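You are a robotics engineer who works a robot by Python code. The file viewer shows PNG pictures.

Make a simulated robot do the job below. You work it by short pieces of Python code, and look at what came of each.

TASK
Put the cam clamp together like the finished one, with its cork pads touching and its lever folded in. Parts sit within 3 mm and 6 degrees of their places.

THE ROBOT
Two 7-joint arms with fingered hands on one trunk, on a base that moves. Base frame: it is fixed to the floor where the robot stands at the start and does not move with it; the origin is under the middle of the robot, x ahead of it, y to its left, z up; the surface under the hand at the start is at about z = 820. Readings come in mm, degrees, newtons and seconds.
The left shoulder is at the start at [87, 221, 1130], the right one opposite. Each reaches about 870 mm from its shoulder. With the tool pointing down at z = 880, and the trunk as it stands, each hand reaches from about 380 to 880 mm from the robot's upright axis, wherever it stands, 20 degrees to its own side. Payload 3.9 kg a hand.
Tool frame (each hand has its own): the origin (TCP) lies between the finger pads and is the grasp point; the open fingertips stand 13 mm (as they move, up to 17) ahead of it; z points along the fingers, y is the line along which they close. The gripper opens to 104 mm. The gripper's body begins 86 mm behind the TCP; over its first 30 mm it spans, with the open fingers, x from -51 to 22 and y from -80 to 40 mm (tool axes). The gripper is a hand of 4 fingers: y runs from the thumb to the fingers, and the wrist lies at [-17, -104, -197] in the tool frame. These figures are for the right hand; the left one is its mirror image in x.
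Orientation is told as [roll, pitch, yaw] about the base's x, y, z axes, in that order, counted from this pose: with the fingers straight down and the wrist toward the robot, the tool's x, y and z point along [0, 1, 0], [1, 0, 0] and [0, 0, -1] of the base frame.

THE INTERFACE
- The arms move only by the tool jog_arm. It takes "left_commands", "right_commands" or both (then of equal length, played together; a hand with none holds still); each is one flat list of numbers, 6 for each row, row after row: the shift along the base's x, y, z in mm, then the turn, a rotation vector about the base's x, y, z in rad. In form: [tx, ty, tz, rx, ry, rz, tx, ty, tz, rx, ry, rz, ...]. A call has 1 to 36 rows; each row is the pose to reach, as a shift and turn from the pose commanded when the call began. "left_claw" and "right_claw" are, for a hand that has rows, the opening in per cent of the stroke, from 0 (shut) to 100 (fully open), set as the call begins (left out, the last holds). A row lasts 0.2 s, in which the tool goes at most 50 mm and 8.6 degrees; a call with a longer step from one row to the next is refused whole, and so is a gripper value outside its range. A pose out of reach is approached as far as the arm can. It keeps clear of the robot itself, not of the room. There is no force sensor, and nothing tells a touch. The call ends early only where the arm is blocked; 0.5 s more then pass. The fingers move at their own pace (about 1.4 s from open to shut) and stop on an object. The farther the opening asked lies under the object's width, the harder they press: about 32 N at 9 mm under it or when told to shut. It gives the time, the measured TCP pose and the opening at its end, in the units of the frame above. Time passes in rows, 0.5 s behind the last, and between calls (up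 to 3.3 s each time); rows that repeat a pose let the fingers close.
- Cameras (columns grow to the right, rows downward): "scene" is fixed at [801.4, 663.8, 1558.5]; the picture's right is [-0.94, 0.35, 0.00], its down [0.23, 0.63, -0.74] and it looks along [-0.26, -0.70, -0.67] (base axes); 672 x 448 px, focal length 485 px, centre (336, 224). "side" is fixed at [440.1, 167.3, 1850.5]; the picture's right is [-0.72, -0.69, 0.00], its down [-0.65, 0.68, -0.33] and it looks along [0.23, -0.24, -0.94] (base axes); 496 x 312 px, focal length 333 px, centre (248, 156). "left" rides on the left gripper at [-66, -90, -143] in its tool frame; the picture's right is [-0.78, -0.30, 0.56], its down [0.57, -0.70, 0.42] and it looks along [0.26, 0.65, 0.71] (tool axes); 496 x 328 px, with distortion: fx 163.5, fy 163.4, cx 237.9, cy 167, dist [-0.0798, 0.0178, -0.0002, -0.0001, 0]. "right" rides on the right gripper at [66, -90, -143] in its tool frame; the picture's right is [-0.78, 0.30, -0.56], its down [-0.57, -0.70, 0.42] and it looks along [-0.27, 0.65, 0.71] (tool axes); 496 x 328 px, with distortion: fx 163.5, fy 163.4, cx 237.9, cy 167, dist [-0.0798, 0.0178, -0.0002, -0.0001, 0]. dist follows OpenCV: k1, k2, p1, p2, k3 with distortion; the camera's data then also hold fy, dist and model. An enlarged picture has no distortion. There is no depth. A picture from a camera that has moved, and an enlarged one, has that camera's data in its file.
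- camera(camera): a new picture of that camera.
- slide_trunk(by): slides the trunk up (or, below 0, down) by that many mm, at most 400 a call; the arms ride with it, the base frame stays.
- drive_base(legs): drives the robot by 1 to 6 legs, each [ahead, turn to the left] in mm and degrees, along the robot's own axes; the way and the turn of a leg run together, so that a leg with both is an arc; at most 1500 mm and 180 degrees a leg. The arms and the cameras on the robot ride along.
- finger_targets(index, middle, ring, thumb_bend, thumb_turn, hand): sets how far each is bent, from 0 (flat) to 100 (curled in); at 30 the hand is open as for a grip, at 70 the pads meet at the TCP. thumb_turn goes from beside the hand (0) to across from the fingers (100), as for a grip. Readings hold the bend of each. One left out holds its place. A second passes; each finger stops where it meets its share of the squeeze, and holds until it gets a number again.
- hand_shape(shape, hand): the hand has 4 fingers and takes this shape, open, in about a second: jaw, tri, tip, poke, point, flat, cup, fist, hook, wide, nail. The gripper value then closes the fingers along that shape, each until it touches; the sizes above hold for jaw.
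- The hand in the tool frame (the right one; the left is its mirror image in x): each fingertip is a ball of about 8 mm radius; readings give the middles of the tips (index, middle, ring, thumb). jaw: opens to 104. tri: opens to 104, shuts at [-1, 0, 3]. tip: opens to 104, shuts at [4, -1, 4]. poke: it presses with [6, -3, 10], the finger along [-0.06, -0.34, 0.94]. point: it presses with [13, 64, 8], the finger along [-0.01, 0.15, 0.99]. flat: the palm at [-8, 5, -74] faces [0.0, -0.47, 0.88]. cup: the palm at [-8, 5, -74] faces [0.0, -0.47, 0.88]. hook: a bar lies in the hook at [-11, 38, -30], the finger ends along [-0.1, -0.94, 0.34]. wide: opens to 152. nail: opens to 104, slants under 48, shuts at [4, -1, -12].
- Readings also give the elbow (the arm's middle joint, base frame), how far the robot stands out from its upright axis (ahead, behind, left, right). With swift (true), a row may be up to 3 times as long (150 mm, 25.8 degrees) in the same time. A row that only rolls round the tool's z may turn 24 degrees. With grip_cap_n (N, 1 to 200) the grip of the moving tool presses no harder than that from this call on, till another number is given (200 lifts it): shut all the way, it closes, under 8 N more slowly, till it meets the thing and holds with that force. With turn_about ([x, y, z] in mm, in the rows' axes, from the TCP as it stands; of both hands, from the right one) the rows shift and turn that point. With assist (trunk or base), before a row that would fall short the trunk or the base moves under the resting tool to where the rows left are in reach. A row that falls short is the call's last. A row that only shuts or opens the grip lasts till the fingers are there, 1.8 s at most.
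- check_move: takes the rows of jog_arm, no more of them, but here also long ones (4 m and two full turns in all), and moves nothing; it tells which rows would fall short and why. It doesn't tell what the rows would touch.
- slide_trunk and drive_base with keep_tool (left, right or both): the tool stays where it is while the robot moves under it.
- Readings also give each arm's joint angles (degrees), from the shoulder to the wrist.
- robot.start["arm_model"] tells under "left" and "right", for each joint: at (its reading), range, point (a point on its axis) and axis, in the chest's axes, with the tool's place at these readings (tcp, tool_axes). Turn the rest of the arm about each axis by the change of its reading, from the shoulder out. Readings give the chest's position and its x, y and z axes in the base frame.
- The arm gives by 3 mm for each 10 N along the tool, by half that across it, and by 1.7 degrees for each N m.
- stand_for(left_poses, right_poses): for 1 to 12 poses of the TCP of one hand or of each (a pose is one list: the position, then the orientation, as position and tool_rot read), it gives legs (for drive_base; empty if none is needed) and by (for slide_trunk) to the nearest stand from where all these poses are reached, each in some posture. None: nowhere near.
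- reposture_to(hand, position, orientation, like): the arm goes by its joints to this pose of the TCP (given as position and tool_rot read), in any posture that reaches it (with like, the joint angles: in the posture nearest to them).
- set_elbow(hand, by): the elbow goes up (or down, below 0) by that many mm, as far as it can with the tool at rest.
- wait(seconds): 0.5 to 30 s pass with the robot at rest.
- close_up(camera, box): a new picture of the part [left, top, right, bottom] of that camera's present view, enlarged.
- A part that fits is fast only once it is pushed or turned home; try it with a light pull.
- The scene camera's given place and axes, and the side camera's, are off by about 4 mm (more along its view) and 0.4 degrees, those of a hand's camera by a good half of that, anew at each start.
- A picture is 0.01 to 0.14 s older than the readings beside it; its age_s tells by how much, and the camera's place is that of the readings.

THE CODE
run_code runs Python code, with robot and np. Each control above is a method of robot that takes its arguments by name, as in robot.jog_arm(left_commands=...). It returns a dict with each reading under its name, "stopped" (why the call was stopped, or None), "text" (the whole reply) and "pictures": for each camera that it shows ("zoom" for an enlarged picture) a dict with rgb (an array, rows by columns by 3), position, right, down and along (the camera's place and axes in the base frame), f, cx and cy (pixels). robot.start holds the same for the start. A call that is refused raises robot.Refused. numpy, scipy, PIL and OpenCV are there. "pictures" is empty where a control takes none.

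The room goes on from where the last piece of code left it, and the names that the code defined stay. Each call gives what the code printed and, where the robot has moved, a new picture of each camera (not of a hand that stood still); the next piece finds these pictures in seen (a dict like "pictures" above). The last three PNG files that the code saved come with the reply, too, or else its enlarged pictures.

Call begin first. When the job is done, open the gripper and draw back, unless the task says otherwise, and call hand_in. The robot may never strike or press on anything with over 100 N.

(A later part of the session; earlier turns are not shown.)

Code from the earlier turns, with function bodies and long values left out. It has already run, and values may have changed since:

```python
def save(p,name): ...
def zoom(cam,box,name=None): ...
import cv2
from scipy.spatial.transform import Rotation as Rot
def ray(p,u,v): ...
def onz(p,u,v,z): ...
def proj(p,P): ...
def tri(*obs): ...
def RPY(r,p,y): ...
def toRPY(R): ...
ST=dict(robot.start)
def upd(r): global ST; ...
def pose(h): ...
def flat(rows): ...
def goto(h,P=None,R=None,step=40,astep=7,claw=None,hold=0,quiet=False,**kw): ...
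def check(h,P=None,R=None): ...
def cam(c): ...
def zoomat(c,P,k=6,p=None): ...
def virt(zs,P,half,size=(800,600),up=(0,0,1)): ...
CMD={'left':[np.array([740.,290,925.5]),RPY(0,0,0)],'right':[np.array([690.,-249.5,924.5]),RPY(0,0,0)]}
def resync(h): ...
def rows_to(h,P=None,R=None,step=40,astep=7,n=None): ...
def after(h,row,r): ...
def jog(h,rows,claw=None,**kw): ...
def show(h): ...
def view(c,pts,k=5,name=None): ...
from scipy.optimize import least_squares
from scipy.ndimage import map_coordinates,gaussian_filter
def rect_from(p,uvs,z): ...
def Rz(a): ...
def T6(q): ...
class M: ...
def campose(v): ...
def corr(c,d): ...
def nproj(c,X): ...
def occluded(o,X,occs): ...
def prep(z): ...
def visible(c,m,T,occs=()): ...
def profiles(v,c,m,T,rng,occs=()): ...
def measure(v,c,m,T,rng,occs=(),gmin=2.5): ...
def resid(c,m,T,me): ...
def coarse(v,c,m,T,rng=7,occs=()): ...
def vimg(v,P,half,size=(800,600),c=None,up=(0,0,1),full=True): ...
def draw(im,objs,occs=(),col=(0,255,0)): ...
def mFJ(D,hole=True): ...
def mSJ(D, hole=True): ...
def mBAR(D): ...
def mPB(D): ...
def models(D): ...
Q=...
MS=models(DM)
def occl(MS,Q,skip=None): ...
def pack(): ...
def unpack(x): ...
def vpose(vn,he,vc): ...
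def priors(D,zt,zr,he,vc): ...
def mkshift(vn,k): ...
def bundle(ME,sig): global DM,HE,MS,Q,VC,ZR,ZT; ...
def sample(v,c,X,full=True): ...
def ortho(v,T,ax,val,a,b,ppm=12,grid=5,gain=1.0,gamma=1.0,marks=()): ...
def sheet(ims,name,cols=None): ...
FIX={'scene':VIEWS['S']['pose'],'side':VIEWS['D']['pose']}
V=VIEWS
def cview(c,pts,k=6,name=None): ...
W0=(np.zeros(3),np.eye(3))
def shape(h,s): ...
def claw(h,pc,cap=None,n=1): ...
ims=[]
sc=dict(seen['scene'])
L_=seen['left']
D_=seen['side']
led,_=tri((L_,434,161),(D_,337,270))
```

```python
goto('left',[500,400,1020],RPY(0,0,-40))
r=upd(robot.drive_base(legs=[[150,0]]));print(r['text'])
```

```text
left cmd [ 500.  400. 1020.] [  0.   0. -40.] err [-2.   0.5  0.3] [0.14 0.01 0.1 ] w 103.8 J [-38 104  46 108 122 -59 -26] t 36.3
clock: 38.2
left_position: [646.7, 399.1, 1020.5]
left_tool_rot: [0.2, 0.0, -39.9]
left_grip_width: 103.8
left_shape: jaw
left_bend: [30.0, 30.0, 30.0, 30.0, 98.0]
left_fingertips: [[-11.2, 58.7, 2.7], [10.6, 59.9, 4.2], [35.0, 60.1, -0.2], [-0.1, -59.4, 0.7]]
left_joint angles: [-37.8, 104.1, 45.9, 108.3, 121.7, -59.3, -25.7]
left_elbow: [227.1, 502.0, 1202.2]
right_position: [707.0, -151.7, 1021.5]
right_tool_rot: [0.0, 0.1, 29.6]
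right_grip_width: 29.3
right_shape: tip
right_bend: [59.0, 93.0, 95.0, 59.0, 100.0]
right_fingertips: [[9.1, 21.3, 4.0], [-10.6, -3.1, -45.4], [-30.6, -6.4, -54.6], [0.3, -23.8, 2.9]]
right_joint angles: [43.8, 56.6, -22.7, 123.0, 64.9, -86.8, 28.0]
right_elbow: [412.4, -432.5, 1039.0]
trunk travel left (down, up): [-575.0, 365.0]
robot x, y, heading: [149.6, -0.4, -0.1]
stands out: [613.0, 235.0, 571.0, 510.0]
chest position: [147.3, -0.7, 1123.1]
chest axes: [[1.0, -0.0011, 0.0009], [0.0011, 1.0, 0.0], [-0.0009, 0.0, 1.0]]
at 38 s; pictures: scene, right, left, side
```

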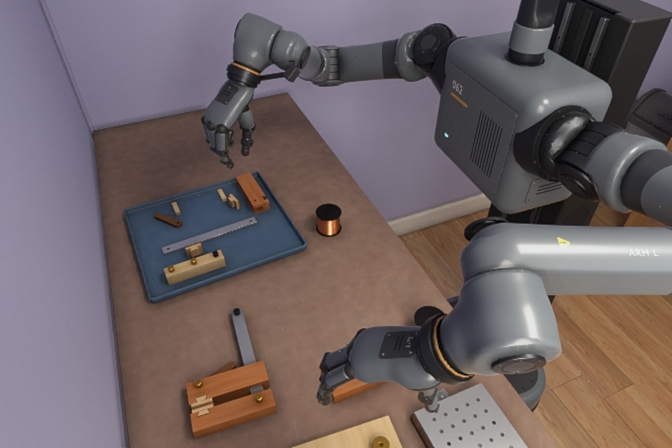

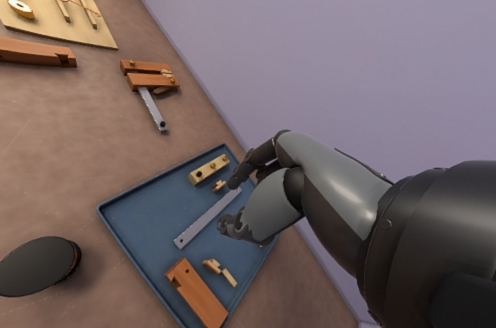

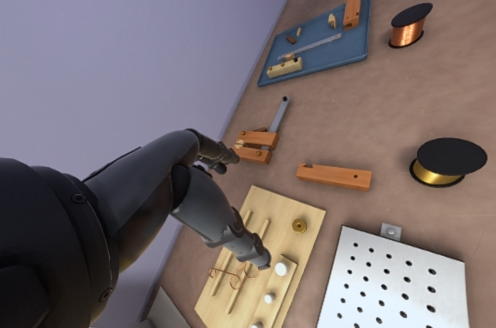

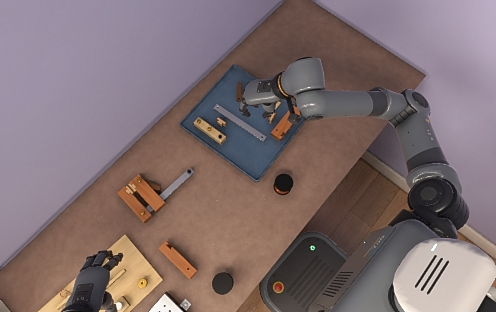

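```python
for h in CMD: CMD[h][0]=CMD[h][0]+[147.4,-0.8,0.5]
src3=r'''
def poly(m,pts,z0,z1,ns,vert=3,bottom=False,skip=(),tag=''):
    """counter-clockwise polygon prism"""
    pts=np.array(pts,float);N=len(pts);nr=[]
    for i in range(N):
        d=pts[(i+1)%N]-pts[i];d/=np.linalg.norm(d);nr.append([d[1],-d[0],0])
    for i in range(N):
        if ns[i]:
            m.seg([*pts[i],z1],[*pts[(i+1)%N],z1],nr[i],[0,0,1],ns[i],tag+'top',0.12)
            if bottom: m.seg([*pts[i],z0],[*pts[(i+1)%N],z0],nr[i],[0,0,-1],ns[i],tag+'bot',0.12)
        if vert and i not in skip: m.seg([*pts[i],z0],[*pts[i],z1],nr[i-1],nr[i],vert,tag+'vert',0.15)
def mPAD():  # origin: middle of the plate's back, at the bottom; tenon toward +y
    m=M();m.box([-16,-5,0],[16,0,24],12,3,8,tag='pl')
    poly(m,[(-6,0),(6,0),(9,7),(-9,7)],4,24,[0,4,8,4],7,True,skip=(0,1),tag='te')
    m.boxes+=[(np.array([-15.5,-7.5,0.5]),np.array([15.5,-4,23.5])),(np.array([-6,0,4.]),np.array([6,7,24.])),(np.array([-7.5,3.5,4.]),np.array([7.5,7,24.]))]
    m.done();return m.drop((m.P[:,1]<-4.9))
def fit(views,objs,free,static=(),its=((2.5,.6),(1.5,.3),(0.9,.15),(0.7,.12)),camfree=(),prior=None,use=None,extra_occ=(),quiet=False):
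    """objs: {name:[model,q6]}, free: {name: indices of q}; camfree: indices of views whose pose is refined"""
    names=list(objs);q={k:np.r_[objs[k][1],np.zeros(6-len(objs[k][1]))].astype(float) for k in names};q0={k:v.copy() for k,v in q.items()}
    base=[campose(v) for v in views];d=[np.zeros(6) for v in views]
    def unp(x):
        qq={k:q[k].copy() for k in names};i=0;dd=[a.copy() for a in d]
        for k in free: qq[k][list(free[k])]=x[i:i+len(free[k])];i+=len(free[k])
        for j in camfree: dd[j]=x[i:i+6];i+=6
        return qq,dd
    for rng,sig in its:
        ME={}
        for j,v in enumerate(views):
            c=corr(base[j],d[j])
            for k in names:
                if use is not None and k not in use[j]: continue
                occ=[(T6(q[n]),b) for n in names for b in objs[n][0].boxes]+list(extra_occ)
                me=measure(v,c,objs[k][0],T6(q[k]),rng,occ)
                if len(me['k'])>3: ME[j,k]=me
        def f(x):
            qq,dd=unp(x);r=[];cs=[corr(b,a) for b,a in zip(base,dd)];Ts={k:T6(qq[k]) for k in names}
            for (j,k),me in ME.items():
                e=resid(cs[j],objs[k][0],Ts[k],me)/sig;r.append(np.sign(e)*np.sqrt(np.log1p(e*e))*me['w']*0.5)
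            for k in free: r.append(((qq[k]-q0[k])/(prior or {}).get(k,np.array([5,5,5,6,6,6.])))[list(free[k])])
            for j in camfree: r.append(dd[j]/np.array([1.2,1.2,1.2,.15,.15,.15]))
            return np.concatenate(r)
        x0=np.concatenate([q[k][list(free[k])] for k in free]+[d[j] for j in camfree])
        s=least_squares(f,x0,max_nfev=20);q,d=unp(s.x)
    for j in camfree: views[j]['pose']=corr(base[j],d[j])
    if not quiet:
        for (j,k),me in ME.items():
            e=resid(campose(views[j]),objs[k][0],T6(q[k]),me);print(f"{views[j]['cam']}:{k} {int((np.abs(e)<.25).sum())}/{me['nvis']}",end=' | ')
        print()
        sd=np.sqrt(np.diag(np.linalg.inv(s.jac.T@s.jac)));i=0
        for k in free: print(' ',k,q[k],'sd',sd[i:i+len(free[k])]);i+=len(free[k])
        for j in camfree: print('  cam',views[j]['cam'],d[j])
    return q
def overlay(v,objs,P,half,size=(560,420),balls=(),gamma=.8):
    im=vimg(v,P,half,size);im['rgb']=(255*(im['rgb']/255.)**gamma).astype(np.uint8)
    occ=[(T6(o[1]),b) for o in objs for b in o[0].boxes]
    im=draw(im,[(o[0],T6(o[1])) for o in objs],occ)
    for c,r in balls:
        u,w=proj(im,c)[0];D=(c-im['position'])@im['along']
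        for a in np.radians(np.arange(0,360,15)): cv2.circle(im['rgb'],(int((u+r*im['f']/D*np.cos(a))*16),int((w+r*im['f']/D*np.sin(a))*16)),14,(255,60,60),-1,cv2.LINE_AA,4)
    return im
def tipsw(h,idx=(0,3),PR=None):
    P,Rr=PR or CMD[h];return [(P+Rr@np.array(ST[h+'_fingertips'][i]),8.2 if i==3 else 7.4) for i in idx]
'''
open('fit3.py','w').write(src3);exec(src3)
MS['PAD']=mPAD()
vs=cview('scene',[[829,-120,835],[700,-260,835],[640,-250,830]]);vd=cview('side',[[829,-120,835],[700,-260,835],[640,-250,830]])
objs={'PA':[MS['PAD'],[829.5,-117,824.2,7]],'PB_':[MS['PAD'],[718.8,-244,824.2,-73]]}
for k in objs:
    for v in (V['S'],V['D'],V['R1']): print(k,coarse(v,campose(v),objs[k][0],T6(objs[k][1]),5,[(T6(objs[k][1]),b) for b in objs[k][0].boxes]))
q=fit([V['S'],V['D'],V['R1']],objs,{'PA':[0,1,2,3],'PB_':[0,1,2,3]})
sheet([overlay(v,[[MS['PAD'],q[k]]],q[k][:3]+[0,0,12],32,(360,330)) for k in q for v in (V['S'],V['D'],V['R1'])],'a.png',3)
sheet([ortho(v,W0,'z',834,(600,750),(-345,-190),ppm=3.5,grid=10,gamma=.7) for v in (V['S'],V['D'])],'b.png')
```

```text
PA (array([3.5, 2.5]), np.float64(8.452446217466994), np.float64(1012.7271402481965), 78)
PA (array([-1.  ,  4.75]), np.float64(8.643315382686946), np.float64(1110.7036486248633), 84)
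PA (array([-5. , -1.5]), np.float64(8.026089498706956), np.float64(287.56358699095483), 55)
PB_ (array([1.  , 0.25]), np.float64(9.432242652074383), np.float64(1130.7583542048988), 79)
PB_ (array([-0.25,  1.5 ]), np.float64(10.0), np.float64(1112.795484444406), 55)
PB_ (array([-1.5 ,  0.25]), np.float64(10.0), np.float64(252.7565336242474), 52)
scene:PA 29/78 | scene:PB_ 42/79 | side:PA 36/84 | side:PB_ 42/55 | right:PA 24/55 | right:PB_ 43/52 | 
  PA [ 827.64 -118.05  824.01    3.19    0.      0.  ] sd [0.06 0.06 0.12 0.26]
  PB_ [ 718.2  -243.03  823.67  -71.89    0.      0.  ] sd [0.04 0.06 0.1  0.23]
at 38 s; pictures: a.png, b.png
```

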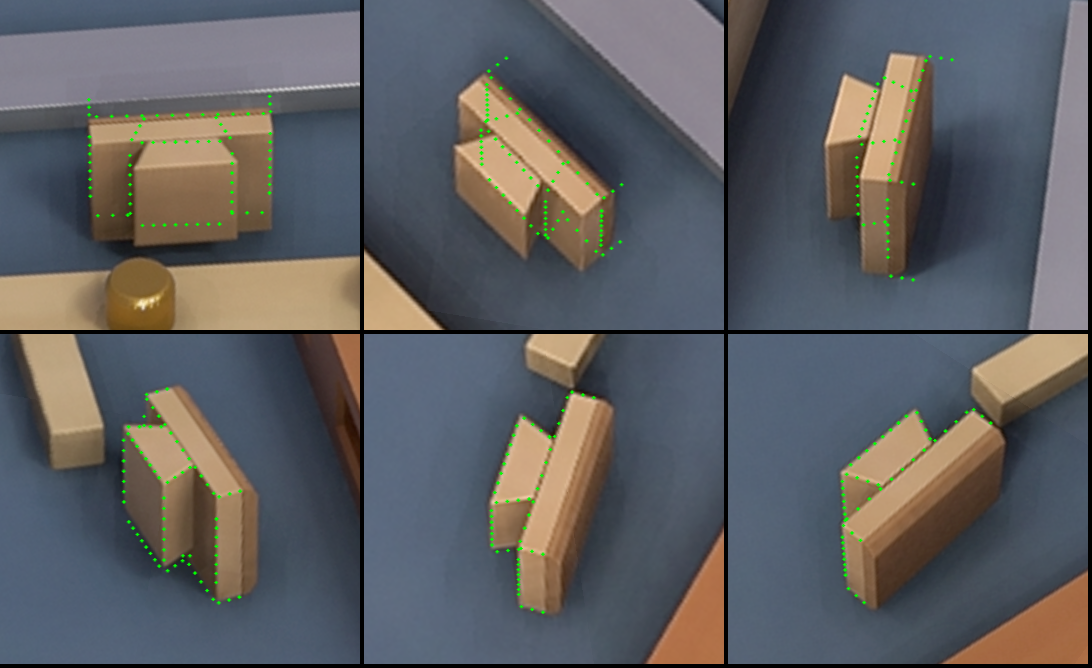

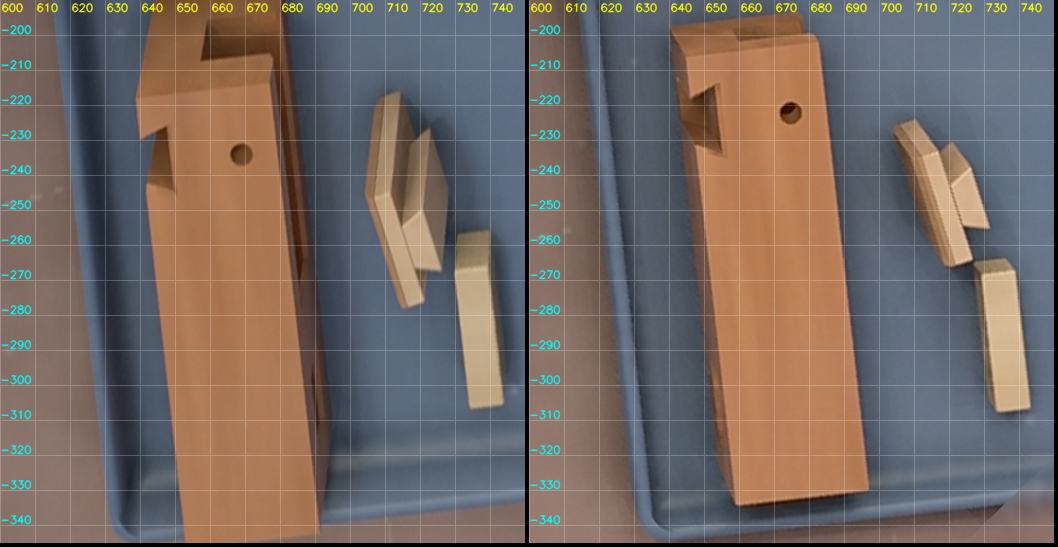

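```python
def coarse3d(views,m,q,rng=(6,6,0),step=0.5,occ=()):
    T=T6(q);g=[np.arange(-r,r+.01,step) for r in rng];Dl=np.stack(np.meshgrid(*g,indexing='ij'),-1).reshape(-1,3);sc=np.zeros(len(Dl))
    for v in views:
        c=campose(v);vis,xy,n,D,s,G=profiles(v,c,m,T,np.linalg.norm(rng)+.5,[(T,b) for b in m.boxes]+list(occ));k=np.where(vis)[0]
        if len(k)<5: continue
        G=np.minimum(gaussian_filter(G[k],(0,6)),8);dc=Dl@c[1]
        N=np.c_[n[k],-(n[k]*xy[k]).sum(1)]
        j=np.round((dc@N.T-s[0])/0.05).astype(int).clip(0,len(s)-1);sc+=G[np.arange(len(k)),j].sum(1)
    q=np.array(q,float);q[:3]+=Dl[sc.argmax()];return q
qq=fit([V['S'],V['D'],V['R1']],{'PA':[MS['PAD'],coarse3d([V['S'],V['D'],V['R1']],MS['PAD'],[829.5,-117,824,7])]},{'PA':[0,1,2,3]})
Q['PA']=qq['PA'];Q['PB_']=q['PB_']
def wait(s=0.5): return upd(robot.wait(seconds=s))
TIPD=[]
for pc in (34,30,26,22,18,14,10,6):
    jog('right',[[0]*6],claw=pc);a=np.array(ST['right_fingertips']);w=ST['right_grip_width'];wait(1.0);b=np.array(ST['right_fingertips'])
    print(pc,w,ST['right_grip_width'],a[0],a[3],b[0],b[3],round(np.linalg.norm(b[0]-b[3]),1))
claw('right',26)
```

```text
scene:PA 62/78 | side:PA 51/84 | right:PA 35/55 | 
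  PA [ 827.06 -112.39  823.63    6.86    0.      0.  ] sd [0.04 0.05 0.07 0.19]
34 33.8 33.8 [ 9.2 23.6  4.3] [  0.2 -25.9   3. ] [ 9.2 23.6  4.3] [  0.2 -25.9   3. ] 50.3
30 30.2 30.8 [ 9.1 22.   4.2] [ -0.5 -24.2   3.2] [ 9.1 22.   4.2] [ -0.5 -24.2   3.2] 47.2
26 26.5 29.2 [ 7.3 17.5  3.4] [ -0.1 -19.    1.4] [ 8.1 20.8  3.8] [ -0.5 -22.3   3.6] 44.0
22 20.2 21.4 [ 8.  17.9  4.5] [  0.1 -20.1   2.8] [ 8.  17.9  4.5] [  0.1 -20.1   2.8] 38.8
18 17.6 17.6 [ 8.2 16.4  2.8] [ -0.2 -16.9   3.8] [ 8.2 16.4  2.8] [  0.7 -17.5   3.7] 34.7
14 14.4 13.4 [ 8.2 12.9  4.1] [  0.1 -13.2   1.6] [ 8.2 14.1  5.4] [  1.2 -16.4   2.8] 31.4
10 12.2 10.4 [7.1 7.2 3.1] [  0.7 -13.5   2.4] [ 7.8 12.3  3.6] [  0.5 -13.8   2.9] 27.1
6 8.1 7.4 [6.5 7.4 2.6] [ -0.3 -10.3   1.9] [8.5 9.1 4.2] [  0.2 -11.7   3.1] 22.4
right tip claw 26 w 27.1 bend [60.0, 93.0, 95.0, 60.0, 100.0] tips [[8.5, 20.4, 3.2], [-10.8, -5.1, -46.5], [-30.1, -7.2, -53.6], [-0.7, -22.0, 2.8]]
at 53 s; pictures: scene, side
```

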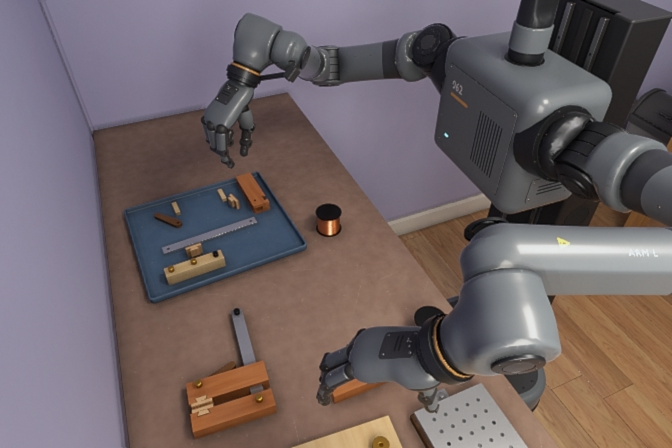

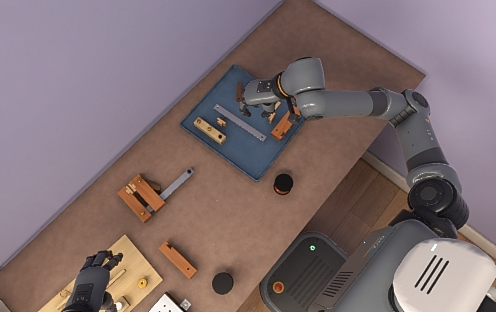

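```python
def tp(h='right'):
    b=np.array(ST[h+'_fingertips']);print(ST['clock'],ST[h+'_grip_width'],b[0],b[3],round(np.linalg.norm(b[0]-b[3])-15.6,1),ST[h+'_bend'])
for i in range(4): wait(0.5);tp()
jog('right',[[0]*6],claw=18);tp()
for i in range(6): wait(0.5);tp()
jog('right',[[0]*6],claw=22);tp()
for i in range(4): wait(0.5);tp()
```

```text
53.6 27.5 [ 8.5 20.4  3.2] [ -0.7 -22.    2.8] 27.8 [60.0, 93.0, 95.0, 60.0, 100.0]
54.1 27.5 [ 8.5 20.4  3.2] [ -0.7 -22.    2.8] 27.8 [60.0, 93.0, 95.0, 60.0, 100.0]
54.6 27.5 [ 8.5 20.4  3.2] [ -0.7 -22.    2.8] 27.8 [60.0, 93.0, 95.0, 60.0, 100.0]
55.1 27.5 [ 8.5 20.4  3.2] [ -0.7 -22.    2.8] 27.8 [60.0, 93.0, 95.0, 60.0, 100.0]
56.1 19.3 [ 8.2 10.6  1.8] [  0.2 -11.7   1.4] 8.1 [70.0, 94.0, 96.0, 63.0, 100.0]
56.6 19.5 [ 7.7 16.   4.8] [ -0.1 -18.3   3.5] 19.6 [64.0, 93.0, 95.0, 62.0, 100.0]
57.1 19.5 [ 7.7 16.   4.8] [ -0.1 -18.3   3.5] 19.6 [64.0, 93.0, 95.0, 62.0, 100.0]
57.6 19.5 [ 7.7 16.   4.8] [ -0.1 -18.3   3.5] 19.6 [64.0, 93.0, 95.0, 62.0, 100.0]
58.2 19.5 [ 7.7 16.   4.8] [ -0.1 -18.3   3.5] 19.6 [64.0, 93.0, 95.0, 62.0, 100.0]
58.7 19.5 [ 7.7 16.   4.8] [ -0.1 -18.3   3.5] 19.6 [64.0, 93.0, 95.0, 62.0, 100.0]
59.2 19.5 [ 7.7 16.   4.8] [ -0.1 -18.3   3.5] 19.6 [64.0, 93.0, 95.0, 62.0, 100.0]
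59.6 23.8 [ 7.9 17.8  4. ] [  0.  -19.7   2.9] 22.7 [62.0, 93.0, 95.0, 61.0, 100.0]
60.1 24.3 [ 7.8 18.9  4.7] [  0.  -19.7   2.9] 23.8 [62.0, 93.0, 95.0, 61.0, 100.0]
60.6 24.3 [ 7.8 18.9  4.7] [  0.  -19.7   2.9] 23.8 [62.0, 93.0, 95.0, 61.0, 100.0]
61.2 24.3 [ 7.8 18.9  4.7] [  0.  -19.7   2.9] 23.8 [62.0, 93.0, 95.0, 61.0, 100.0]
61.7 24.3 [ 7.8 18.9  4.7] [  0.  -19.7   2.9] 23.8 [62.0, 93.0, 95.0, 61.0, 100.0]
at 62 s; pictures: scene, side
```

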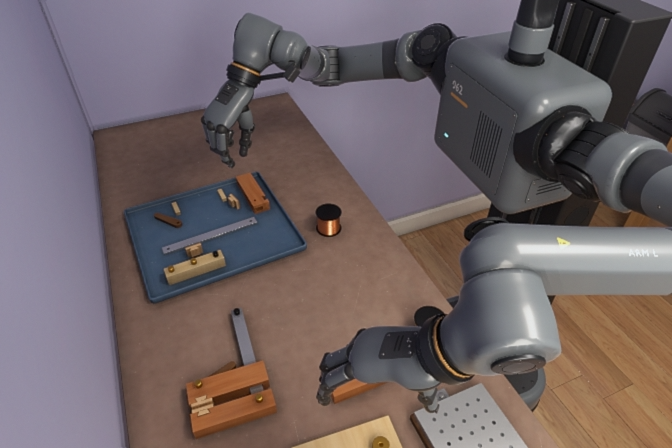

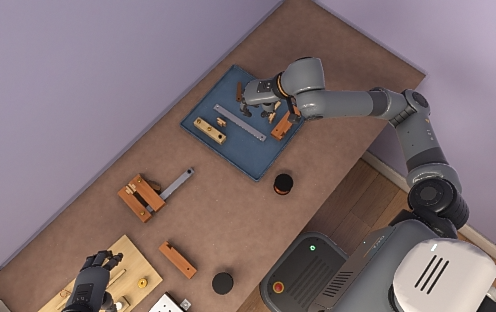

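```python
def pinchpose(C,head,ti,tt,tilt=0.):
    """tool pose with the pinch line (thumb->index) level along 'head', its middle at C"""
    ti=np.array(ti,float);tt=np.array(tt,float);y=(ti-tt)/np.linalg.norm(ti-tt);mid=((ti-7.4*y)+(tt+8.2*y))/2
    z=np.array([0,0,1.])-y*y[2];z/=np.linalg.norm(z);x=np.cross(y,z);F=np.stack([x,y,z],1)
    Rr=RPY(tilt,0,head)@F.T
    return np.array(C,float)-Rr@mid,Rr
TI,TT=[8.0,14.3,4.0],[0.2,-15.7,2.8]
def loc(q,p): T=T6(q);return T[0]+T[1]@np.array(p,float)
GB=loc(Q['PB_'],[0,-0.5,20.3]);print(GB)
P,Rr=pinchpose(GB+[0,0,18],Q['PB_'][3]+90,TI,TT);print(P,toRPY(Rr))
goto('right',P+[0,0,50],Rr)
goto('right',P,Rr,step=15,hold=1)
def look(C,half=40,cams=('scene','side','right'),objs=(),balls=(),name='a.png',size=(400,400)):
    vs=[cview(c,[C]) for c in cams]
    if name: sheet([overlay(v,objs,C,half,size,balls) for v in vs],name)
    return vs
vs=look(GB+[0,0,8],objs=[[MS['PAD'],Q['PB_']]],balls=tipsw('right'))
```

```text
[ 717.73 -243.19  843.97]
[ 718.17 -247.4   865.35] [ 0.56 -2.15  3.53]
right cmd [ 718.17 -247.4   915.35] [ 0.56 -2.15  3.53] err [ 0.63 -2.1   1.25] [ 0.14  0.05 -0.42] w 24.3 J [ 22  61 -22 125  42 -77  45] t 62.9
right cmd [ 718.17 -247.4   865.35] [ 0.56 -2.15  3.53] err [ 0.83 -0.9   1.45] [-0.06  0.04 -0.23] w 24.3 J [ 18  59 -25 122  36 -72  45] t 64.2
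at 64 s; pictures: scene, right, side, a.png
```

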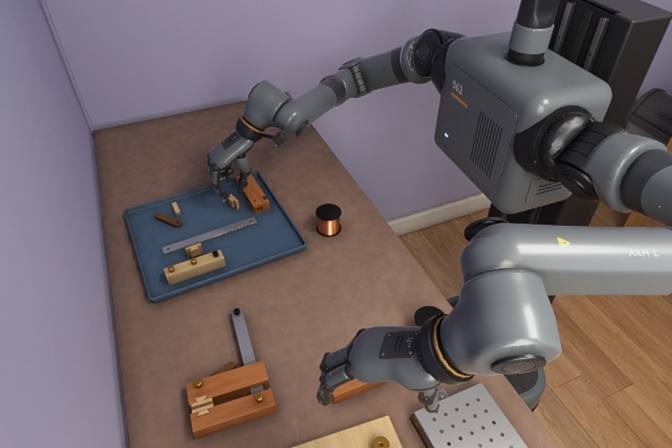

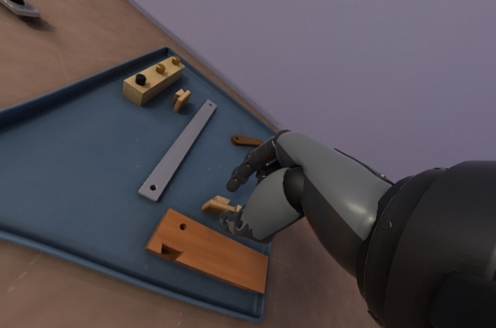

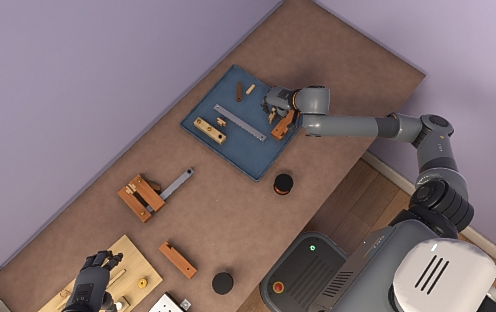

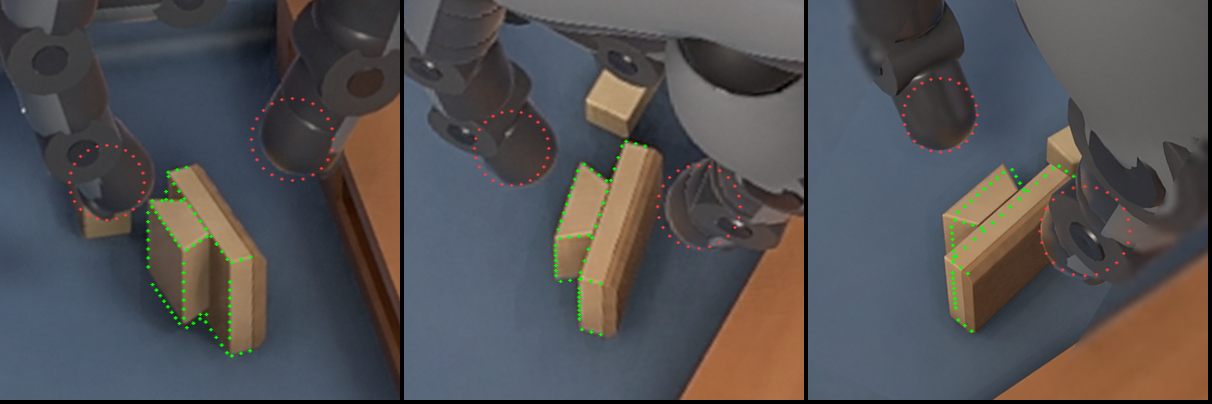

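```python
def rel(h,d=(0,0,0),step=10,hold=1,**kw): return goto(h,CMD[h][0]+np.array(d,float),None,step=step,hold=hold,**kw)
rel('right',[0.5,0.2,-18.5],step=6)
vs=look(GB,objs=[[MS['PAD'],Q['PB_']]],balls=tipsw('right'),half=35)
```

```text
right cmd [ 718.67 -247.2   846.85] [ 0.56 -2.15  3.53] err [-0.67 -2.    0.25] [-0.06  0.04 -0.23] w 24.3 J [ 17  58 -27 121  34 -70  45] t 65.4
at 65 s; pictures: scene, right, side, a.png
```

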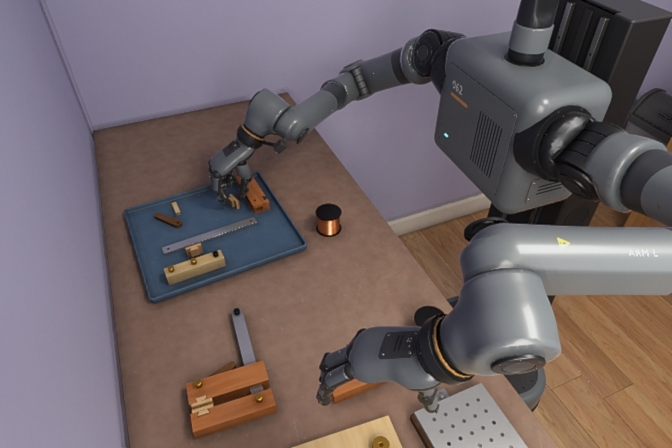

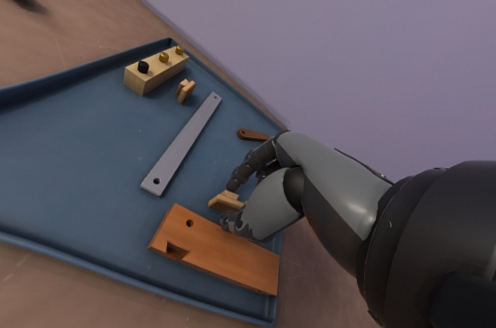

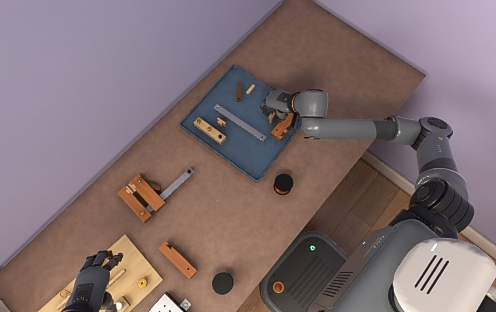

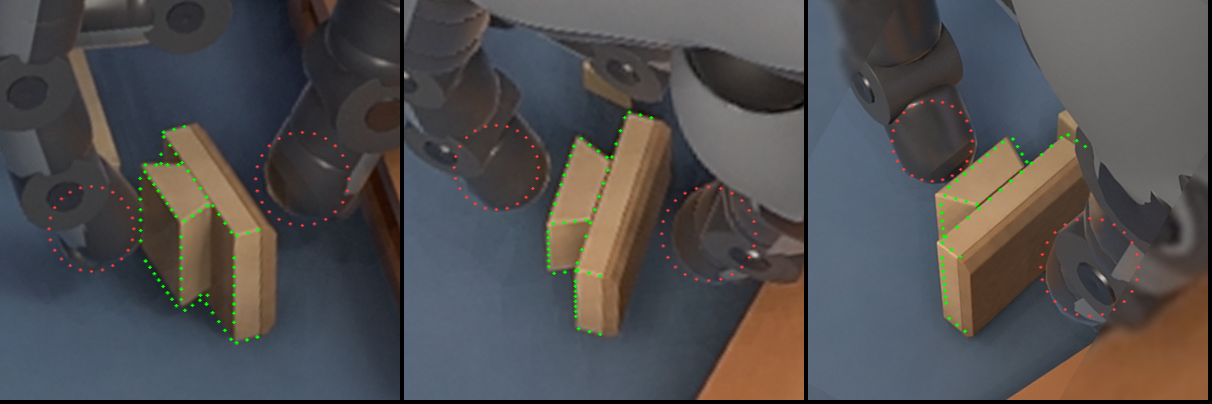

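```python
CMD['right'][0]=CMD['right'][0]+[-1.2,-0.9,0.3]
P,Rr=pinchpose(GB,Q['PB_'][3]+90,TI,TT)
goto('right',P+[0,0,-0.3],Rr,hold=1)
claw('right',0,cap=5);wait(1.0);tp()
vs=look(GB,objs=[[MS['PAD'],Q['PB_']]],balls=tipsw('right'),half=35)
```

```text
right cmd [ 718.17 -247.4   847.05] [ 0.56 -2.15  3.53] err [-0.27 -1.5   0.65] [-0.06  0.04 -0.23] w 24.3 J [ 17  58 -27 121  34 -70  45] t 65.9
right tip claw 0 w 12.6 bend [66.0, 94.0, 97.0, 65.0, 100.0] tips [[8.0, 12.3, 4.0], [-10.9, -2.7, -47.9], [-30.2, -7.2, -56.1], [0.2, -14.3, 2.9]]
68.0 12.6 [ 8.8 11.6  3.9] [ -0.9 -14.1   2.2] 11.9 [67.0, 100.0, 100.0, 65.0, 100.0]
at 68 s; pictures: scene, right, side, a.png
```

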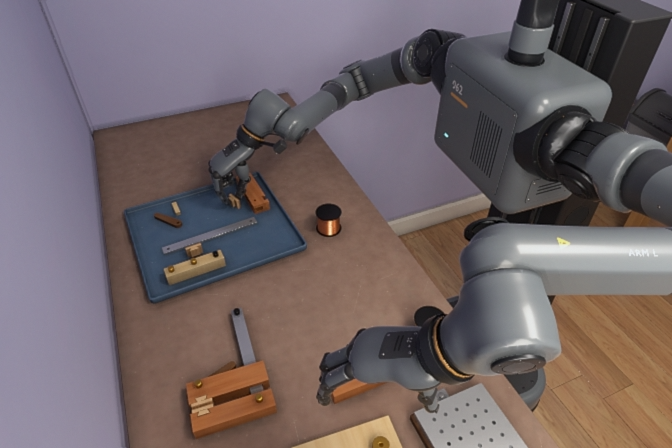

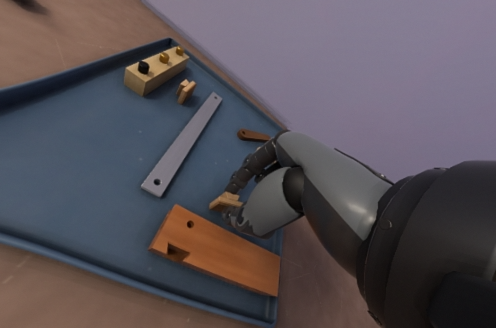

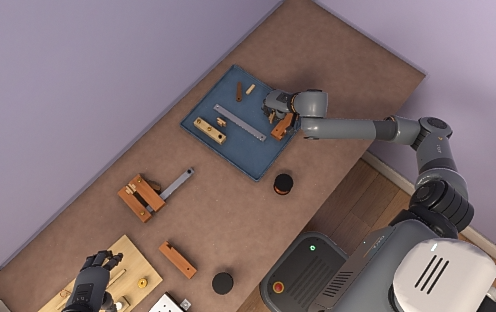

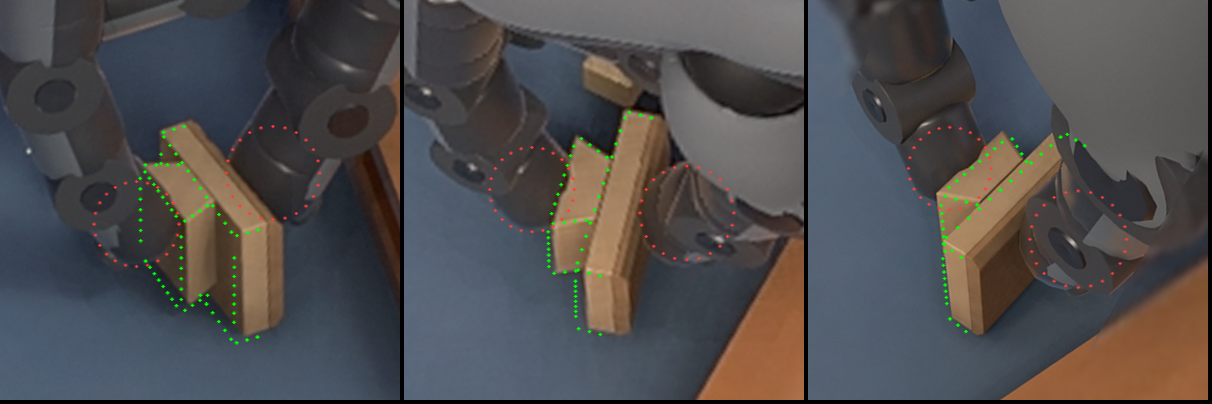

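```python
def q_from(t,Rm):
    yaw=np.degrees(np.arctan2(Rm[1,0]-Rm[0,1],Rm[0,0]+Rm[1,1]));rv=np.degrees(Rot.from_matrix(Rz(yaw).T@Rm).as_rotvec());return np.r_[t,yaw,rv[:2]]
HELD={}
def attach(h,q): P,Rr=CMD[h];t,Rm=T6(q);HELD[h]=(Rr.T@(t-P),Rr.T@Rm)
def heldq(h): P,Rr=CMD[h];t,Rm=HELD[h];return q_from(P+Rr@t,Rr@Rm)
def hand_for(h,q): t,Rm=T6(q);a,b=HELD[h];Rr=Rm@b.T;return t-Rr@a,Rr
q=fit(vs,{'P':[MS['PAD'],Q['PB_']+[-1,0,1,-3,0,0]],'SJ':[MS['SJ'],Q['SJ']]},{'P':range(6)},camfree=[2])
attach('right',q['P'])
rel('right',[0,0,25],step=8);rel('right',[0,0,45],step=25,hold=0)
shape('left','tip');claw('left',25)
goto('left',[565,385,925],RPY(0,0,-40))
def qloc(q,p,dyaw=0): return np.r_[loc(q,p),q[3]+dyaw,0,0]
tq=qloc(Q['FJ'],[86,-13.2,50]);P,Rr=hand_for('right',tq);print(P,toRPY(Rr));check('right',P,Rr)
```

```text
scene:P 43/79 | scene:SJ 99/145 | side:P 39/55 | side:SJ 62/145 | right:P 43/52 | right:SJ 7/7 | 
  P [ 717.38 -243.73  824.19  -68.37   -0.93   -1.02] sd [0.15 0.14 0.13 0.26 0.4  0.29]
  cam right [-0.2   1.02 -0.19 -0.06  0.02 -0.01]
right cmd [ 718.17 -247.4   872.05] [ 0.56 -2.15  3.53] err [ 0.53 -0.4   0.15] [-0.06  0.04 -0.23] w 0.2 J [ 19  59 -25 122  37 -73  45] t 69.5
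right cmd [ 718.17 -247.4   917.05] [ 0.56 -2.15  3.53] err [ 0.63  1.3  -0.05] [-0.06  0.04 -0.23] w 0.2 J [ 23  60 -22 125  42 -78  45] t 70.4
left tip claw 25 w 24.8 bend [64.0, 93.0, 95.0, 61.0, 100.0] tips [[-8.4, 16.4, 2.9], [10.8, -2.2, -45.9], [30.0, -7.0, -53.5], [-0.3, -20.2, 1.7]]
left cmd [565. 385. 925.] [  0.   0. -40.] err [-1.9  0.7  0.6] [ 0.15 -0.13  0.1 ] w 24.2 J [-48  82  46 129 104 -56 -23] t 74.4
[657.33 269.13 892.61] [ 1.82 -2.71 74.37]
every row is in reach
right fingertips at the last pose, as now bent (base frame): [[653.0, 276.0, 889.0], [669.0, 261.0, 947.0], [687.0, 253.0, 955.0], [658.0, 264.0, 890.0]]
at 74 s; pictures: scene, right, left, side
```

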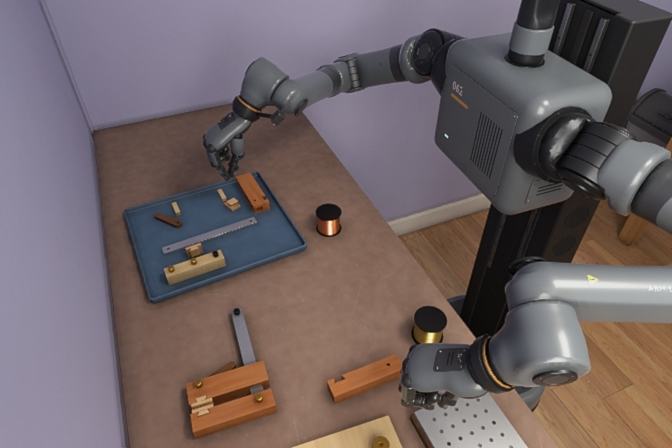

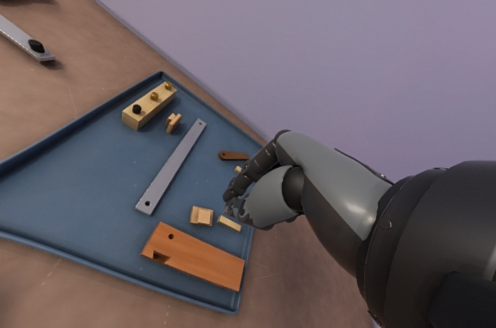

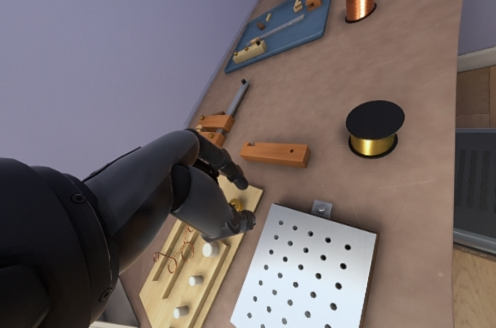

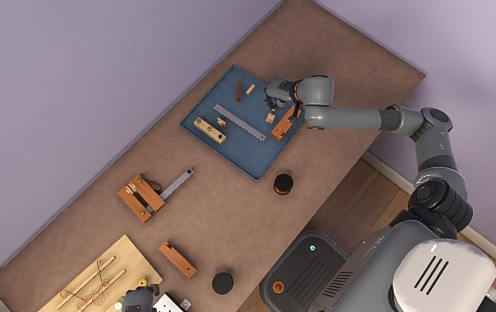

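```python
print(ST['right_bend'],ST['right_fingertips'])
vs=look([718,-240,830],half=45)
```

```text
[71.0, 99.0, 100.0, 70.0, 100.0] [[7.2, 4.1, 3.4], [-11.0, -3.3, -54.9], [-29.2, -5.1, -63.2], [-0.7, -6.7, 3.3]]
at 74 s; pictures: a.png
```

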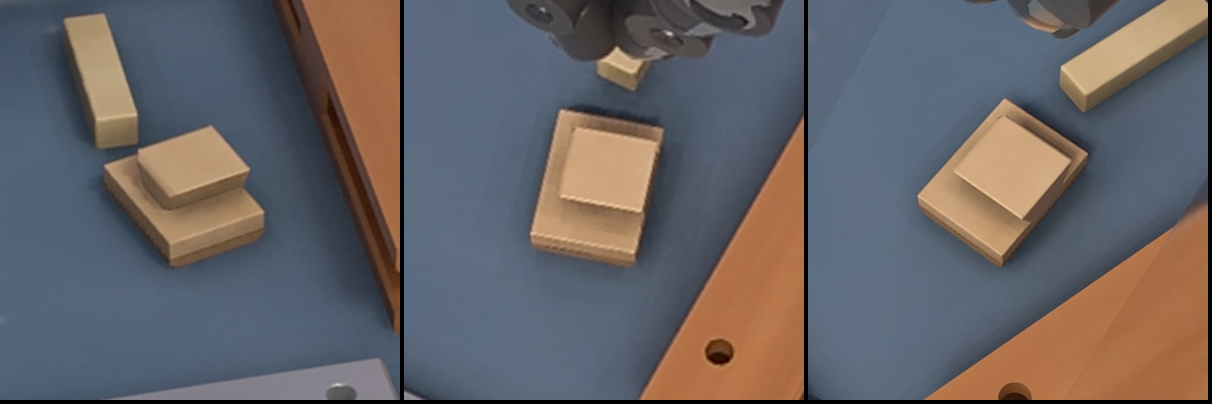

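```python
m=mPAD()
# full model with the plate's front edges as well
def mPAD2():
    m=M();m.box([-16,-5,0],[16,0,24],12,3,8,tag='pl')
    poly(m,[(-6,0),(6,0),(9,7),(-9,7)],4,24,[0,4,8,4],7,True,skip=(0,1),tag='te')
    m.boxes+=[(np.array([-15.5,-7.5,0.5]),np.array([15.5,-4,23.5])),(np.array([-6,0,4.]),np.array([6,7,24.])),(np.array([-7.5,3.5,4.]),np.array([7.5,7,24.]))]
    return m.done()
MS['PAD2']=mPAD2()
im=overlay(vs[1],[],[718,-240,830],45,(400,400))
a,b=onz(im,128,235,832.2),onz(im,157,110,832.2);print(a,b)
q0=np.r_[(a+b)/2,np.degrees(np.arctan2(*(b-a)[1::-1])),90,0];print(q0)
q0=coarse3d(vs,MS['PAD2'],q0,(3,3,0))
q=fit(vs,{'P':[MS['PAD2'],q0],'SJ':[MS['SJ'],Q['SJ']]},{'P':range(4)},camfree=[2]);Q['PB_']=q['P']
sheet([overlay(v,[[MS['PAD2'],q['P']]],[718,-240,830],35,(400,400)) for v in vs],'a.png')
shape('right','nail')
for pc in (46,40,31,20,42):
    jog('right',[[0]*6],claw=pc);wait(1.0);tp()
```

```text
[ 725.55 -222.78  832.2 ] [ 738.1  -252.19  832.2 ]
[ 731.83 -237.48  832.2   -66.88   90.      0.  ]
scene:P 71/104 | scene:SJ 123/145 | side:P 67/86 | side:SJ 105/145 | right:P 96/107 | right:SJ 15/32 | 
  P [ 732.55 -237.8   831.62  -67.11   90.      0.  ] sd [0.04 0.09 0.1  0.16]
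  cam right [-0.14  1.11 -0.18 -0.17 -0.05  0.02]
78.0 46.8 [  9.9  30.1 -11.9] [  0.6 -31.7 -13.1] 46.9 [61.0, 93.0, 95.0, 40.0, 100.0]
79.9 41.5 [ 10.3  27.  -10.9] [  0.1 -30.1 -12.8] 42.4 [64.0, 93.0, 95.0, 42.0, 100.0]
82.2 32.7 [  9.3  22.6 -12.2] [  1.7 -24.9 -12.9] 32.5 [70.0, 93.0, 95.0, 50.0, 100.0]
84.5 20.8 [  8.8  16.1 -12. ] [  1.2 -19.3 -12.7] 20.6 [72.0, 93.0, 95.0, 50.0, 100.0]
86.3 43.5 [  9.3  28.5 -11.7] [  0.8 -30.8 -13.2] 44.3 [64.0, 93.0, 95.0, 41.0, 100.0]
at 86 s; pictures: scene, right, side, a.png
```

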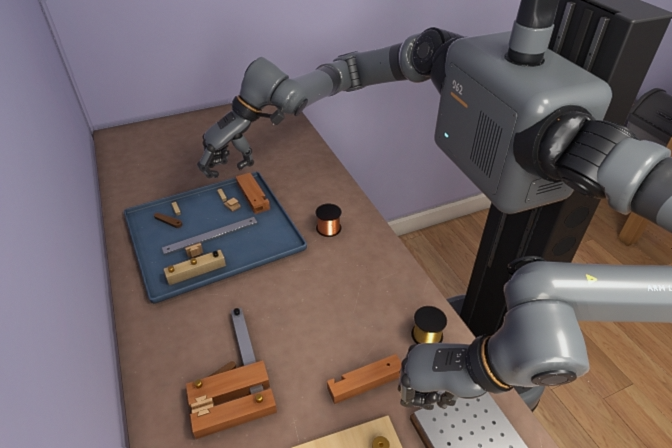

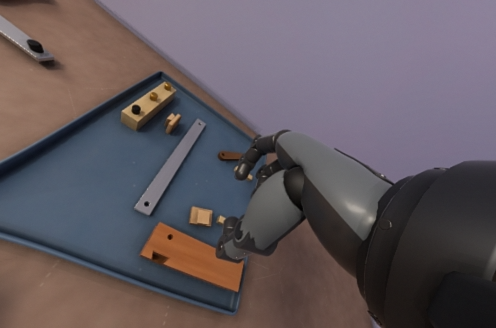

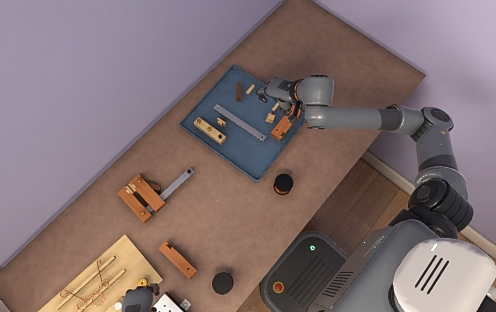

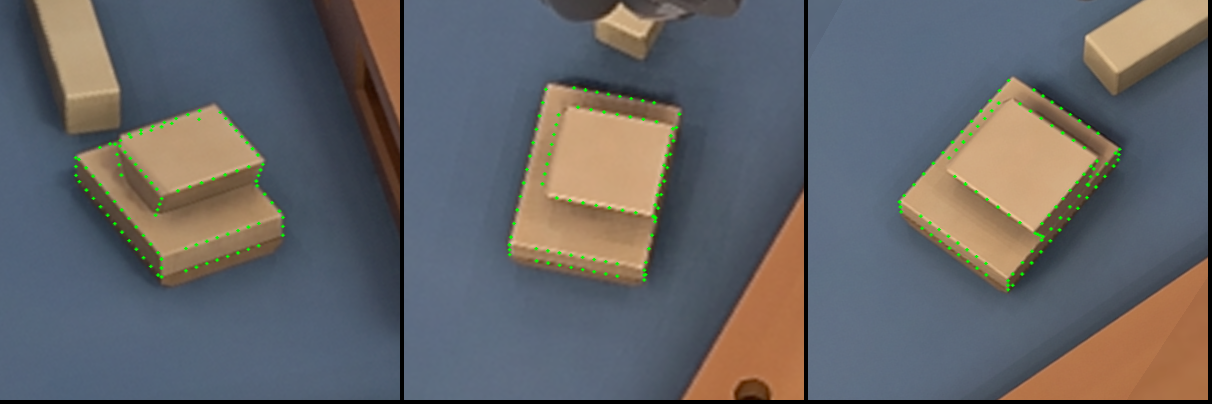

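```python
shape('right','tip');jog('right',[[0]*6],claw=31);wait(1.0);tp()
ZR=823.7
C=loc(Q['PB_'],[0,0,12]);C[2]=ZR+10.0;print(C)
P,Rr=pinchpose(C,Q['PB_'][3]+90,[8.4,18.8,3.4],[0.2,-20.2,3.4]);print(P,toRPY(Rr))
goto('right',P+[0,0,25],Rr,step=20)
goto('right',P+[0,0,3],Rr,step=6,hold=1)
vs=look(C,objs=[],balls=tipsw('right'),half=40)
```

```text
90.1 31.9 [ 9.  22.9  3.9] [  0.2 -25.2   2.7] 33.3 [58.0, 93.0, 95.0, 59.0, 100.0]
[ 721.49 -242.46  833.7 ]
[ 722.63 -246.71  837.1 ] [ 0.    0.   11.01]
right cmd [ 722.63 -246.71  862.1 ] [ 0.    0.   11.01] err [ 0.47 -0.09 -0.4 ] [-0.    0.   -0.51] w 31.9 J [ 21  60 -26 120  43 -70  36] t 91.2
right cmd [ 722.63 -246.71  840.1 ] [ 0.    0.   11.01] err [1.77 0.11 1.2 ] [ 0.1   0.02 -0.61] w 31.9 J [ 19  58 -28 118  40 -68  36] t 92.3
at 92 s; pictures: scene, right, side, a.png
```

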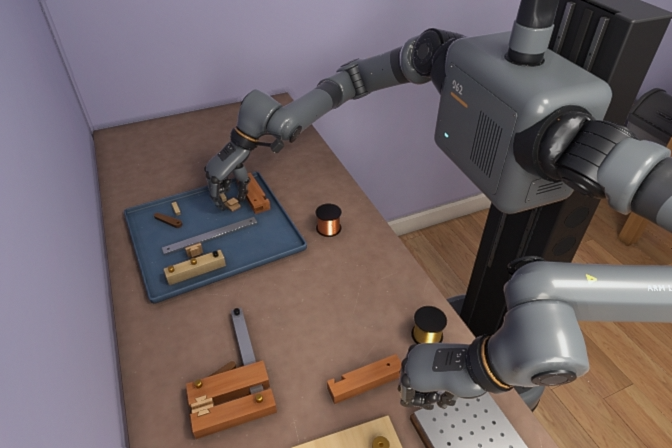

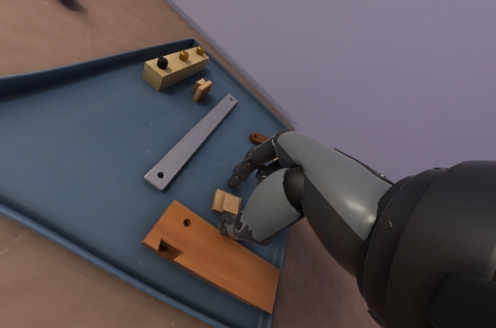

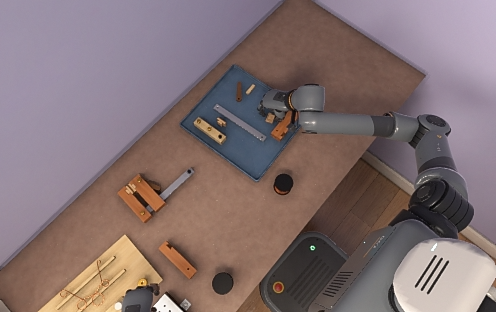

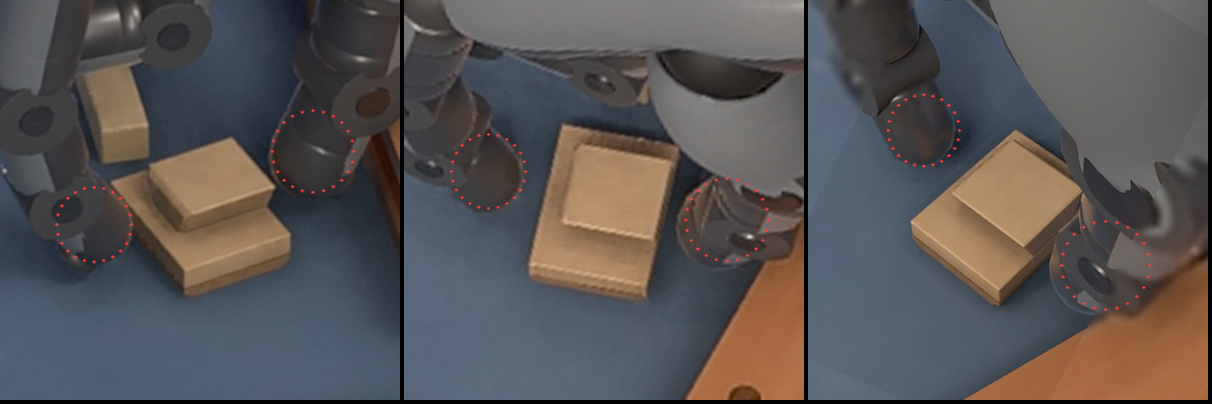

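```python
rel('right',[0,0,-3.2])
claw('right',0,cap=3);wait(1.0);tp()
v1=look(C,balls=tipsw('right'),half=40,name='a.png')
rel('right',[0,22,0.3],step=5);tp()
v2=look(C+[0,22,0],balls=tipsw('right'),half=40,name='b.png')
```

```text
right cmd [ 722.63 -246.71  836.9 ] [ 0.    0.   11.01] err [0.97 2.01 0.6 ] [-0.   -0.   -0.61] w 31.9 J [ 19  58 -28 118  40 -67  36] t 92.7
right tip claw 0 w 19.5 bend [62.0, 96.0, 98.0, 63.0, 100.0] tips [[7.9, 17.7, 3.5], [-11.2, -2.9, -50.1], [-30.0, -7.4, -58.1], [-0.9, -17.9, 2.8]]
95.0 19.3 [ 7.9 17.7  3.5] [ -0.9 -17.9   2.8] 21.1 [62.0, 96.0, 98.0, 63.0, 100.0]
right cmd [ 722.63 -224.71  837.2 ] [ 0.    0.   11.01] err [0.57 0.91 0.7 ] [-0.   -0.   -0.61] w 19.8 J [ 21  56 -30 118  37 -69  39] t 96.5
96.5 19.8 [ 7.9 17.7  3.5] [  0.  -17.4   3.5] 20.4 [62.0, 97.0, 98.0, 63.0, 100.0]
at 97 s; pictures: scene, right, side, a.png, b.png
```

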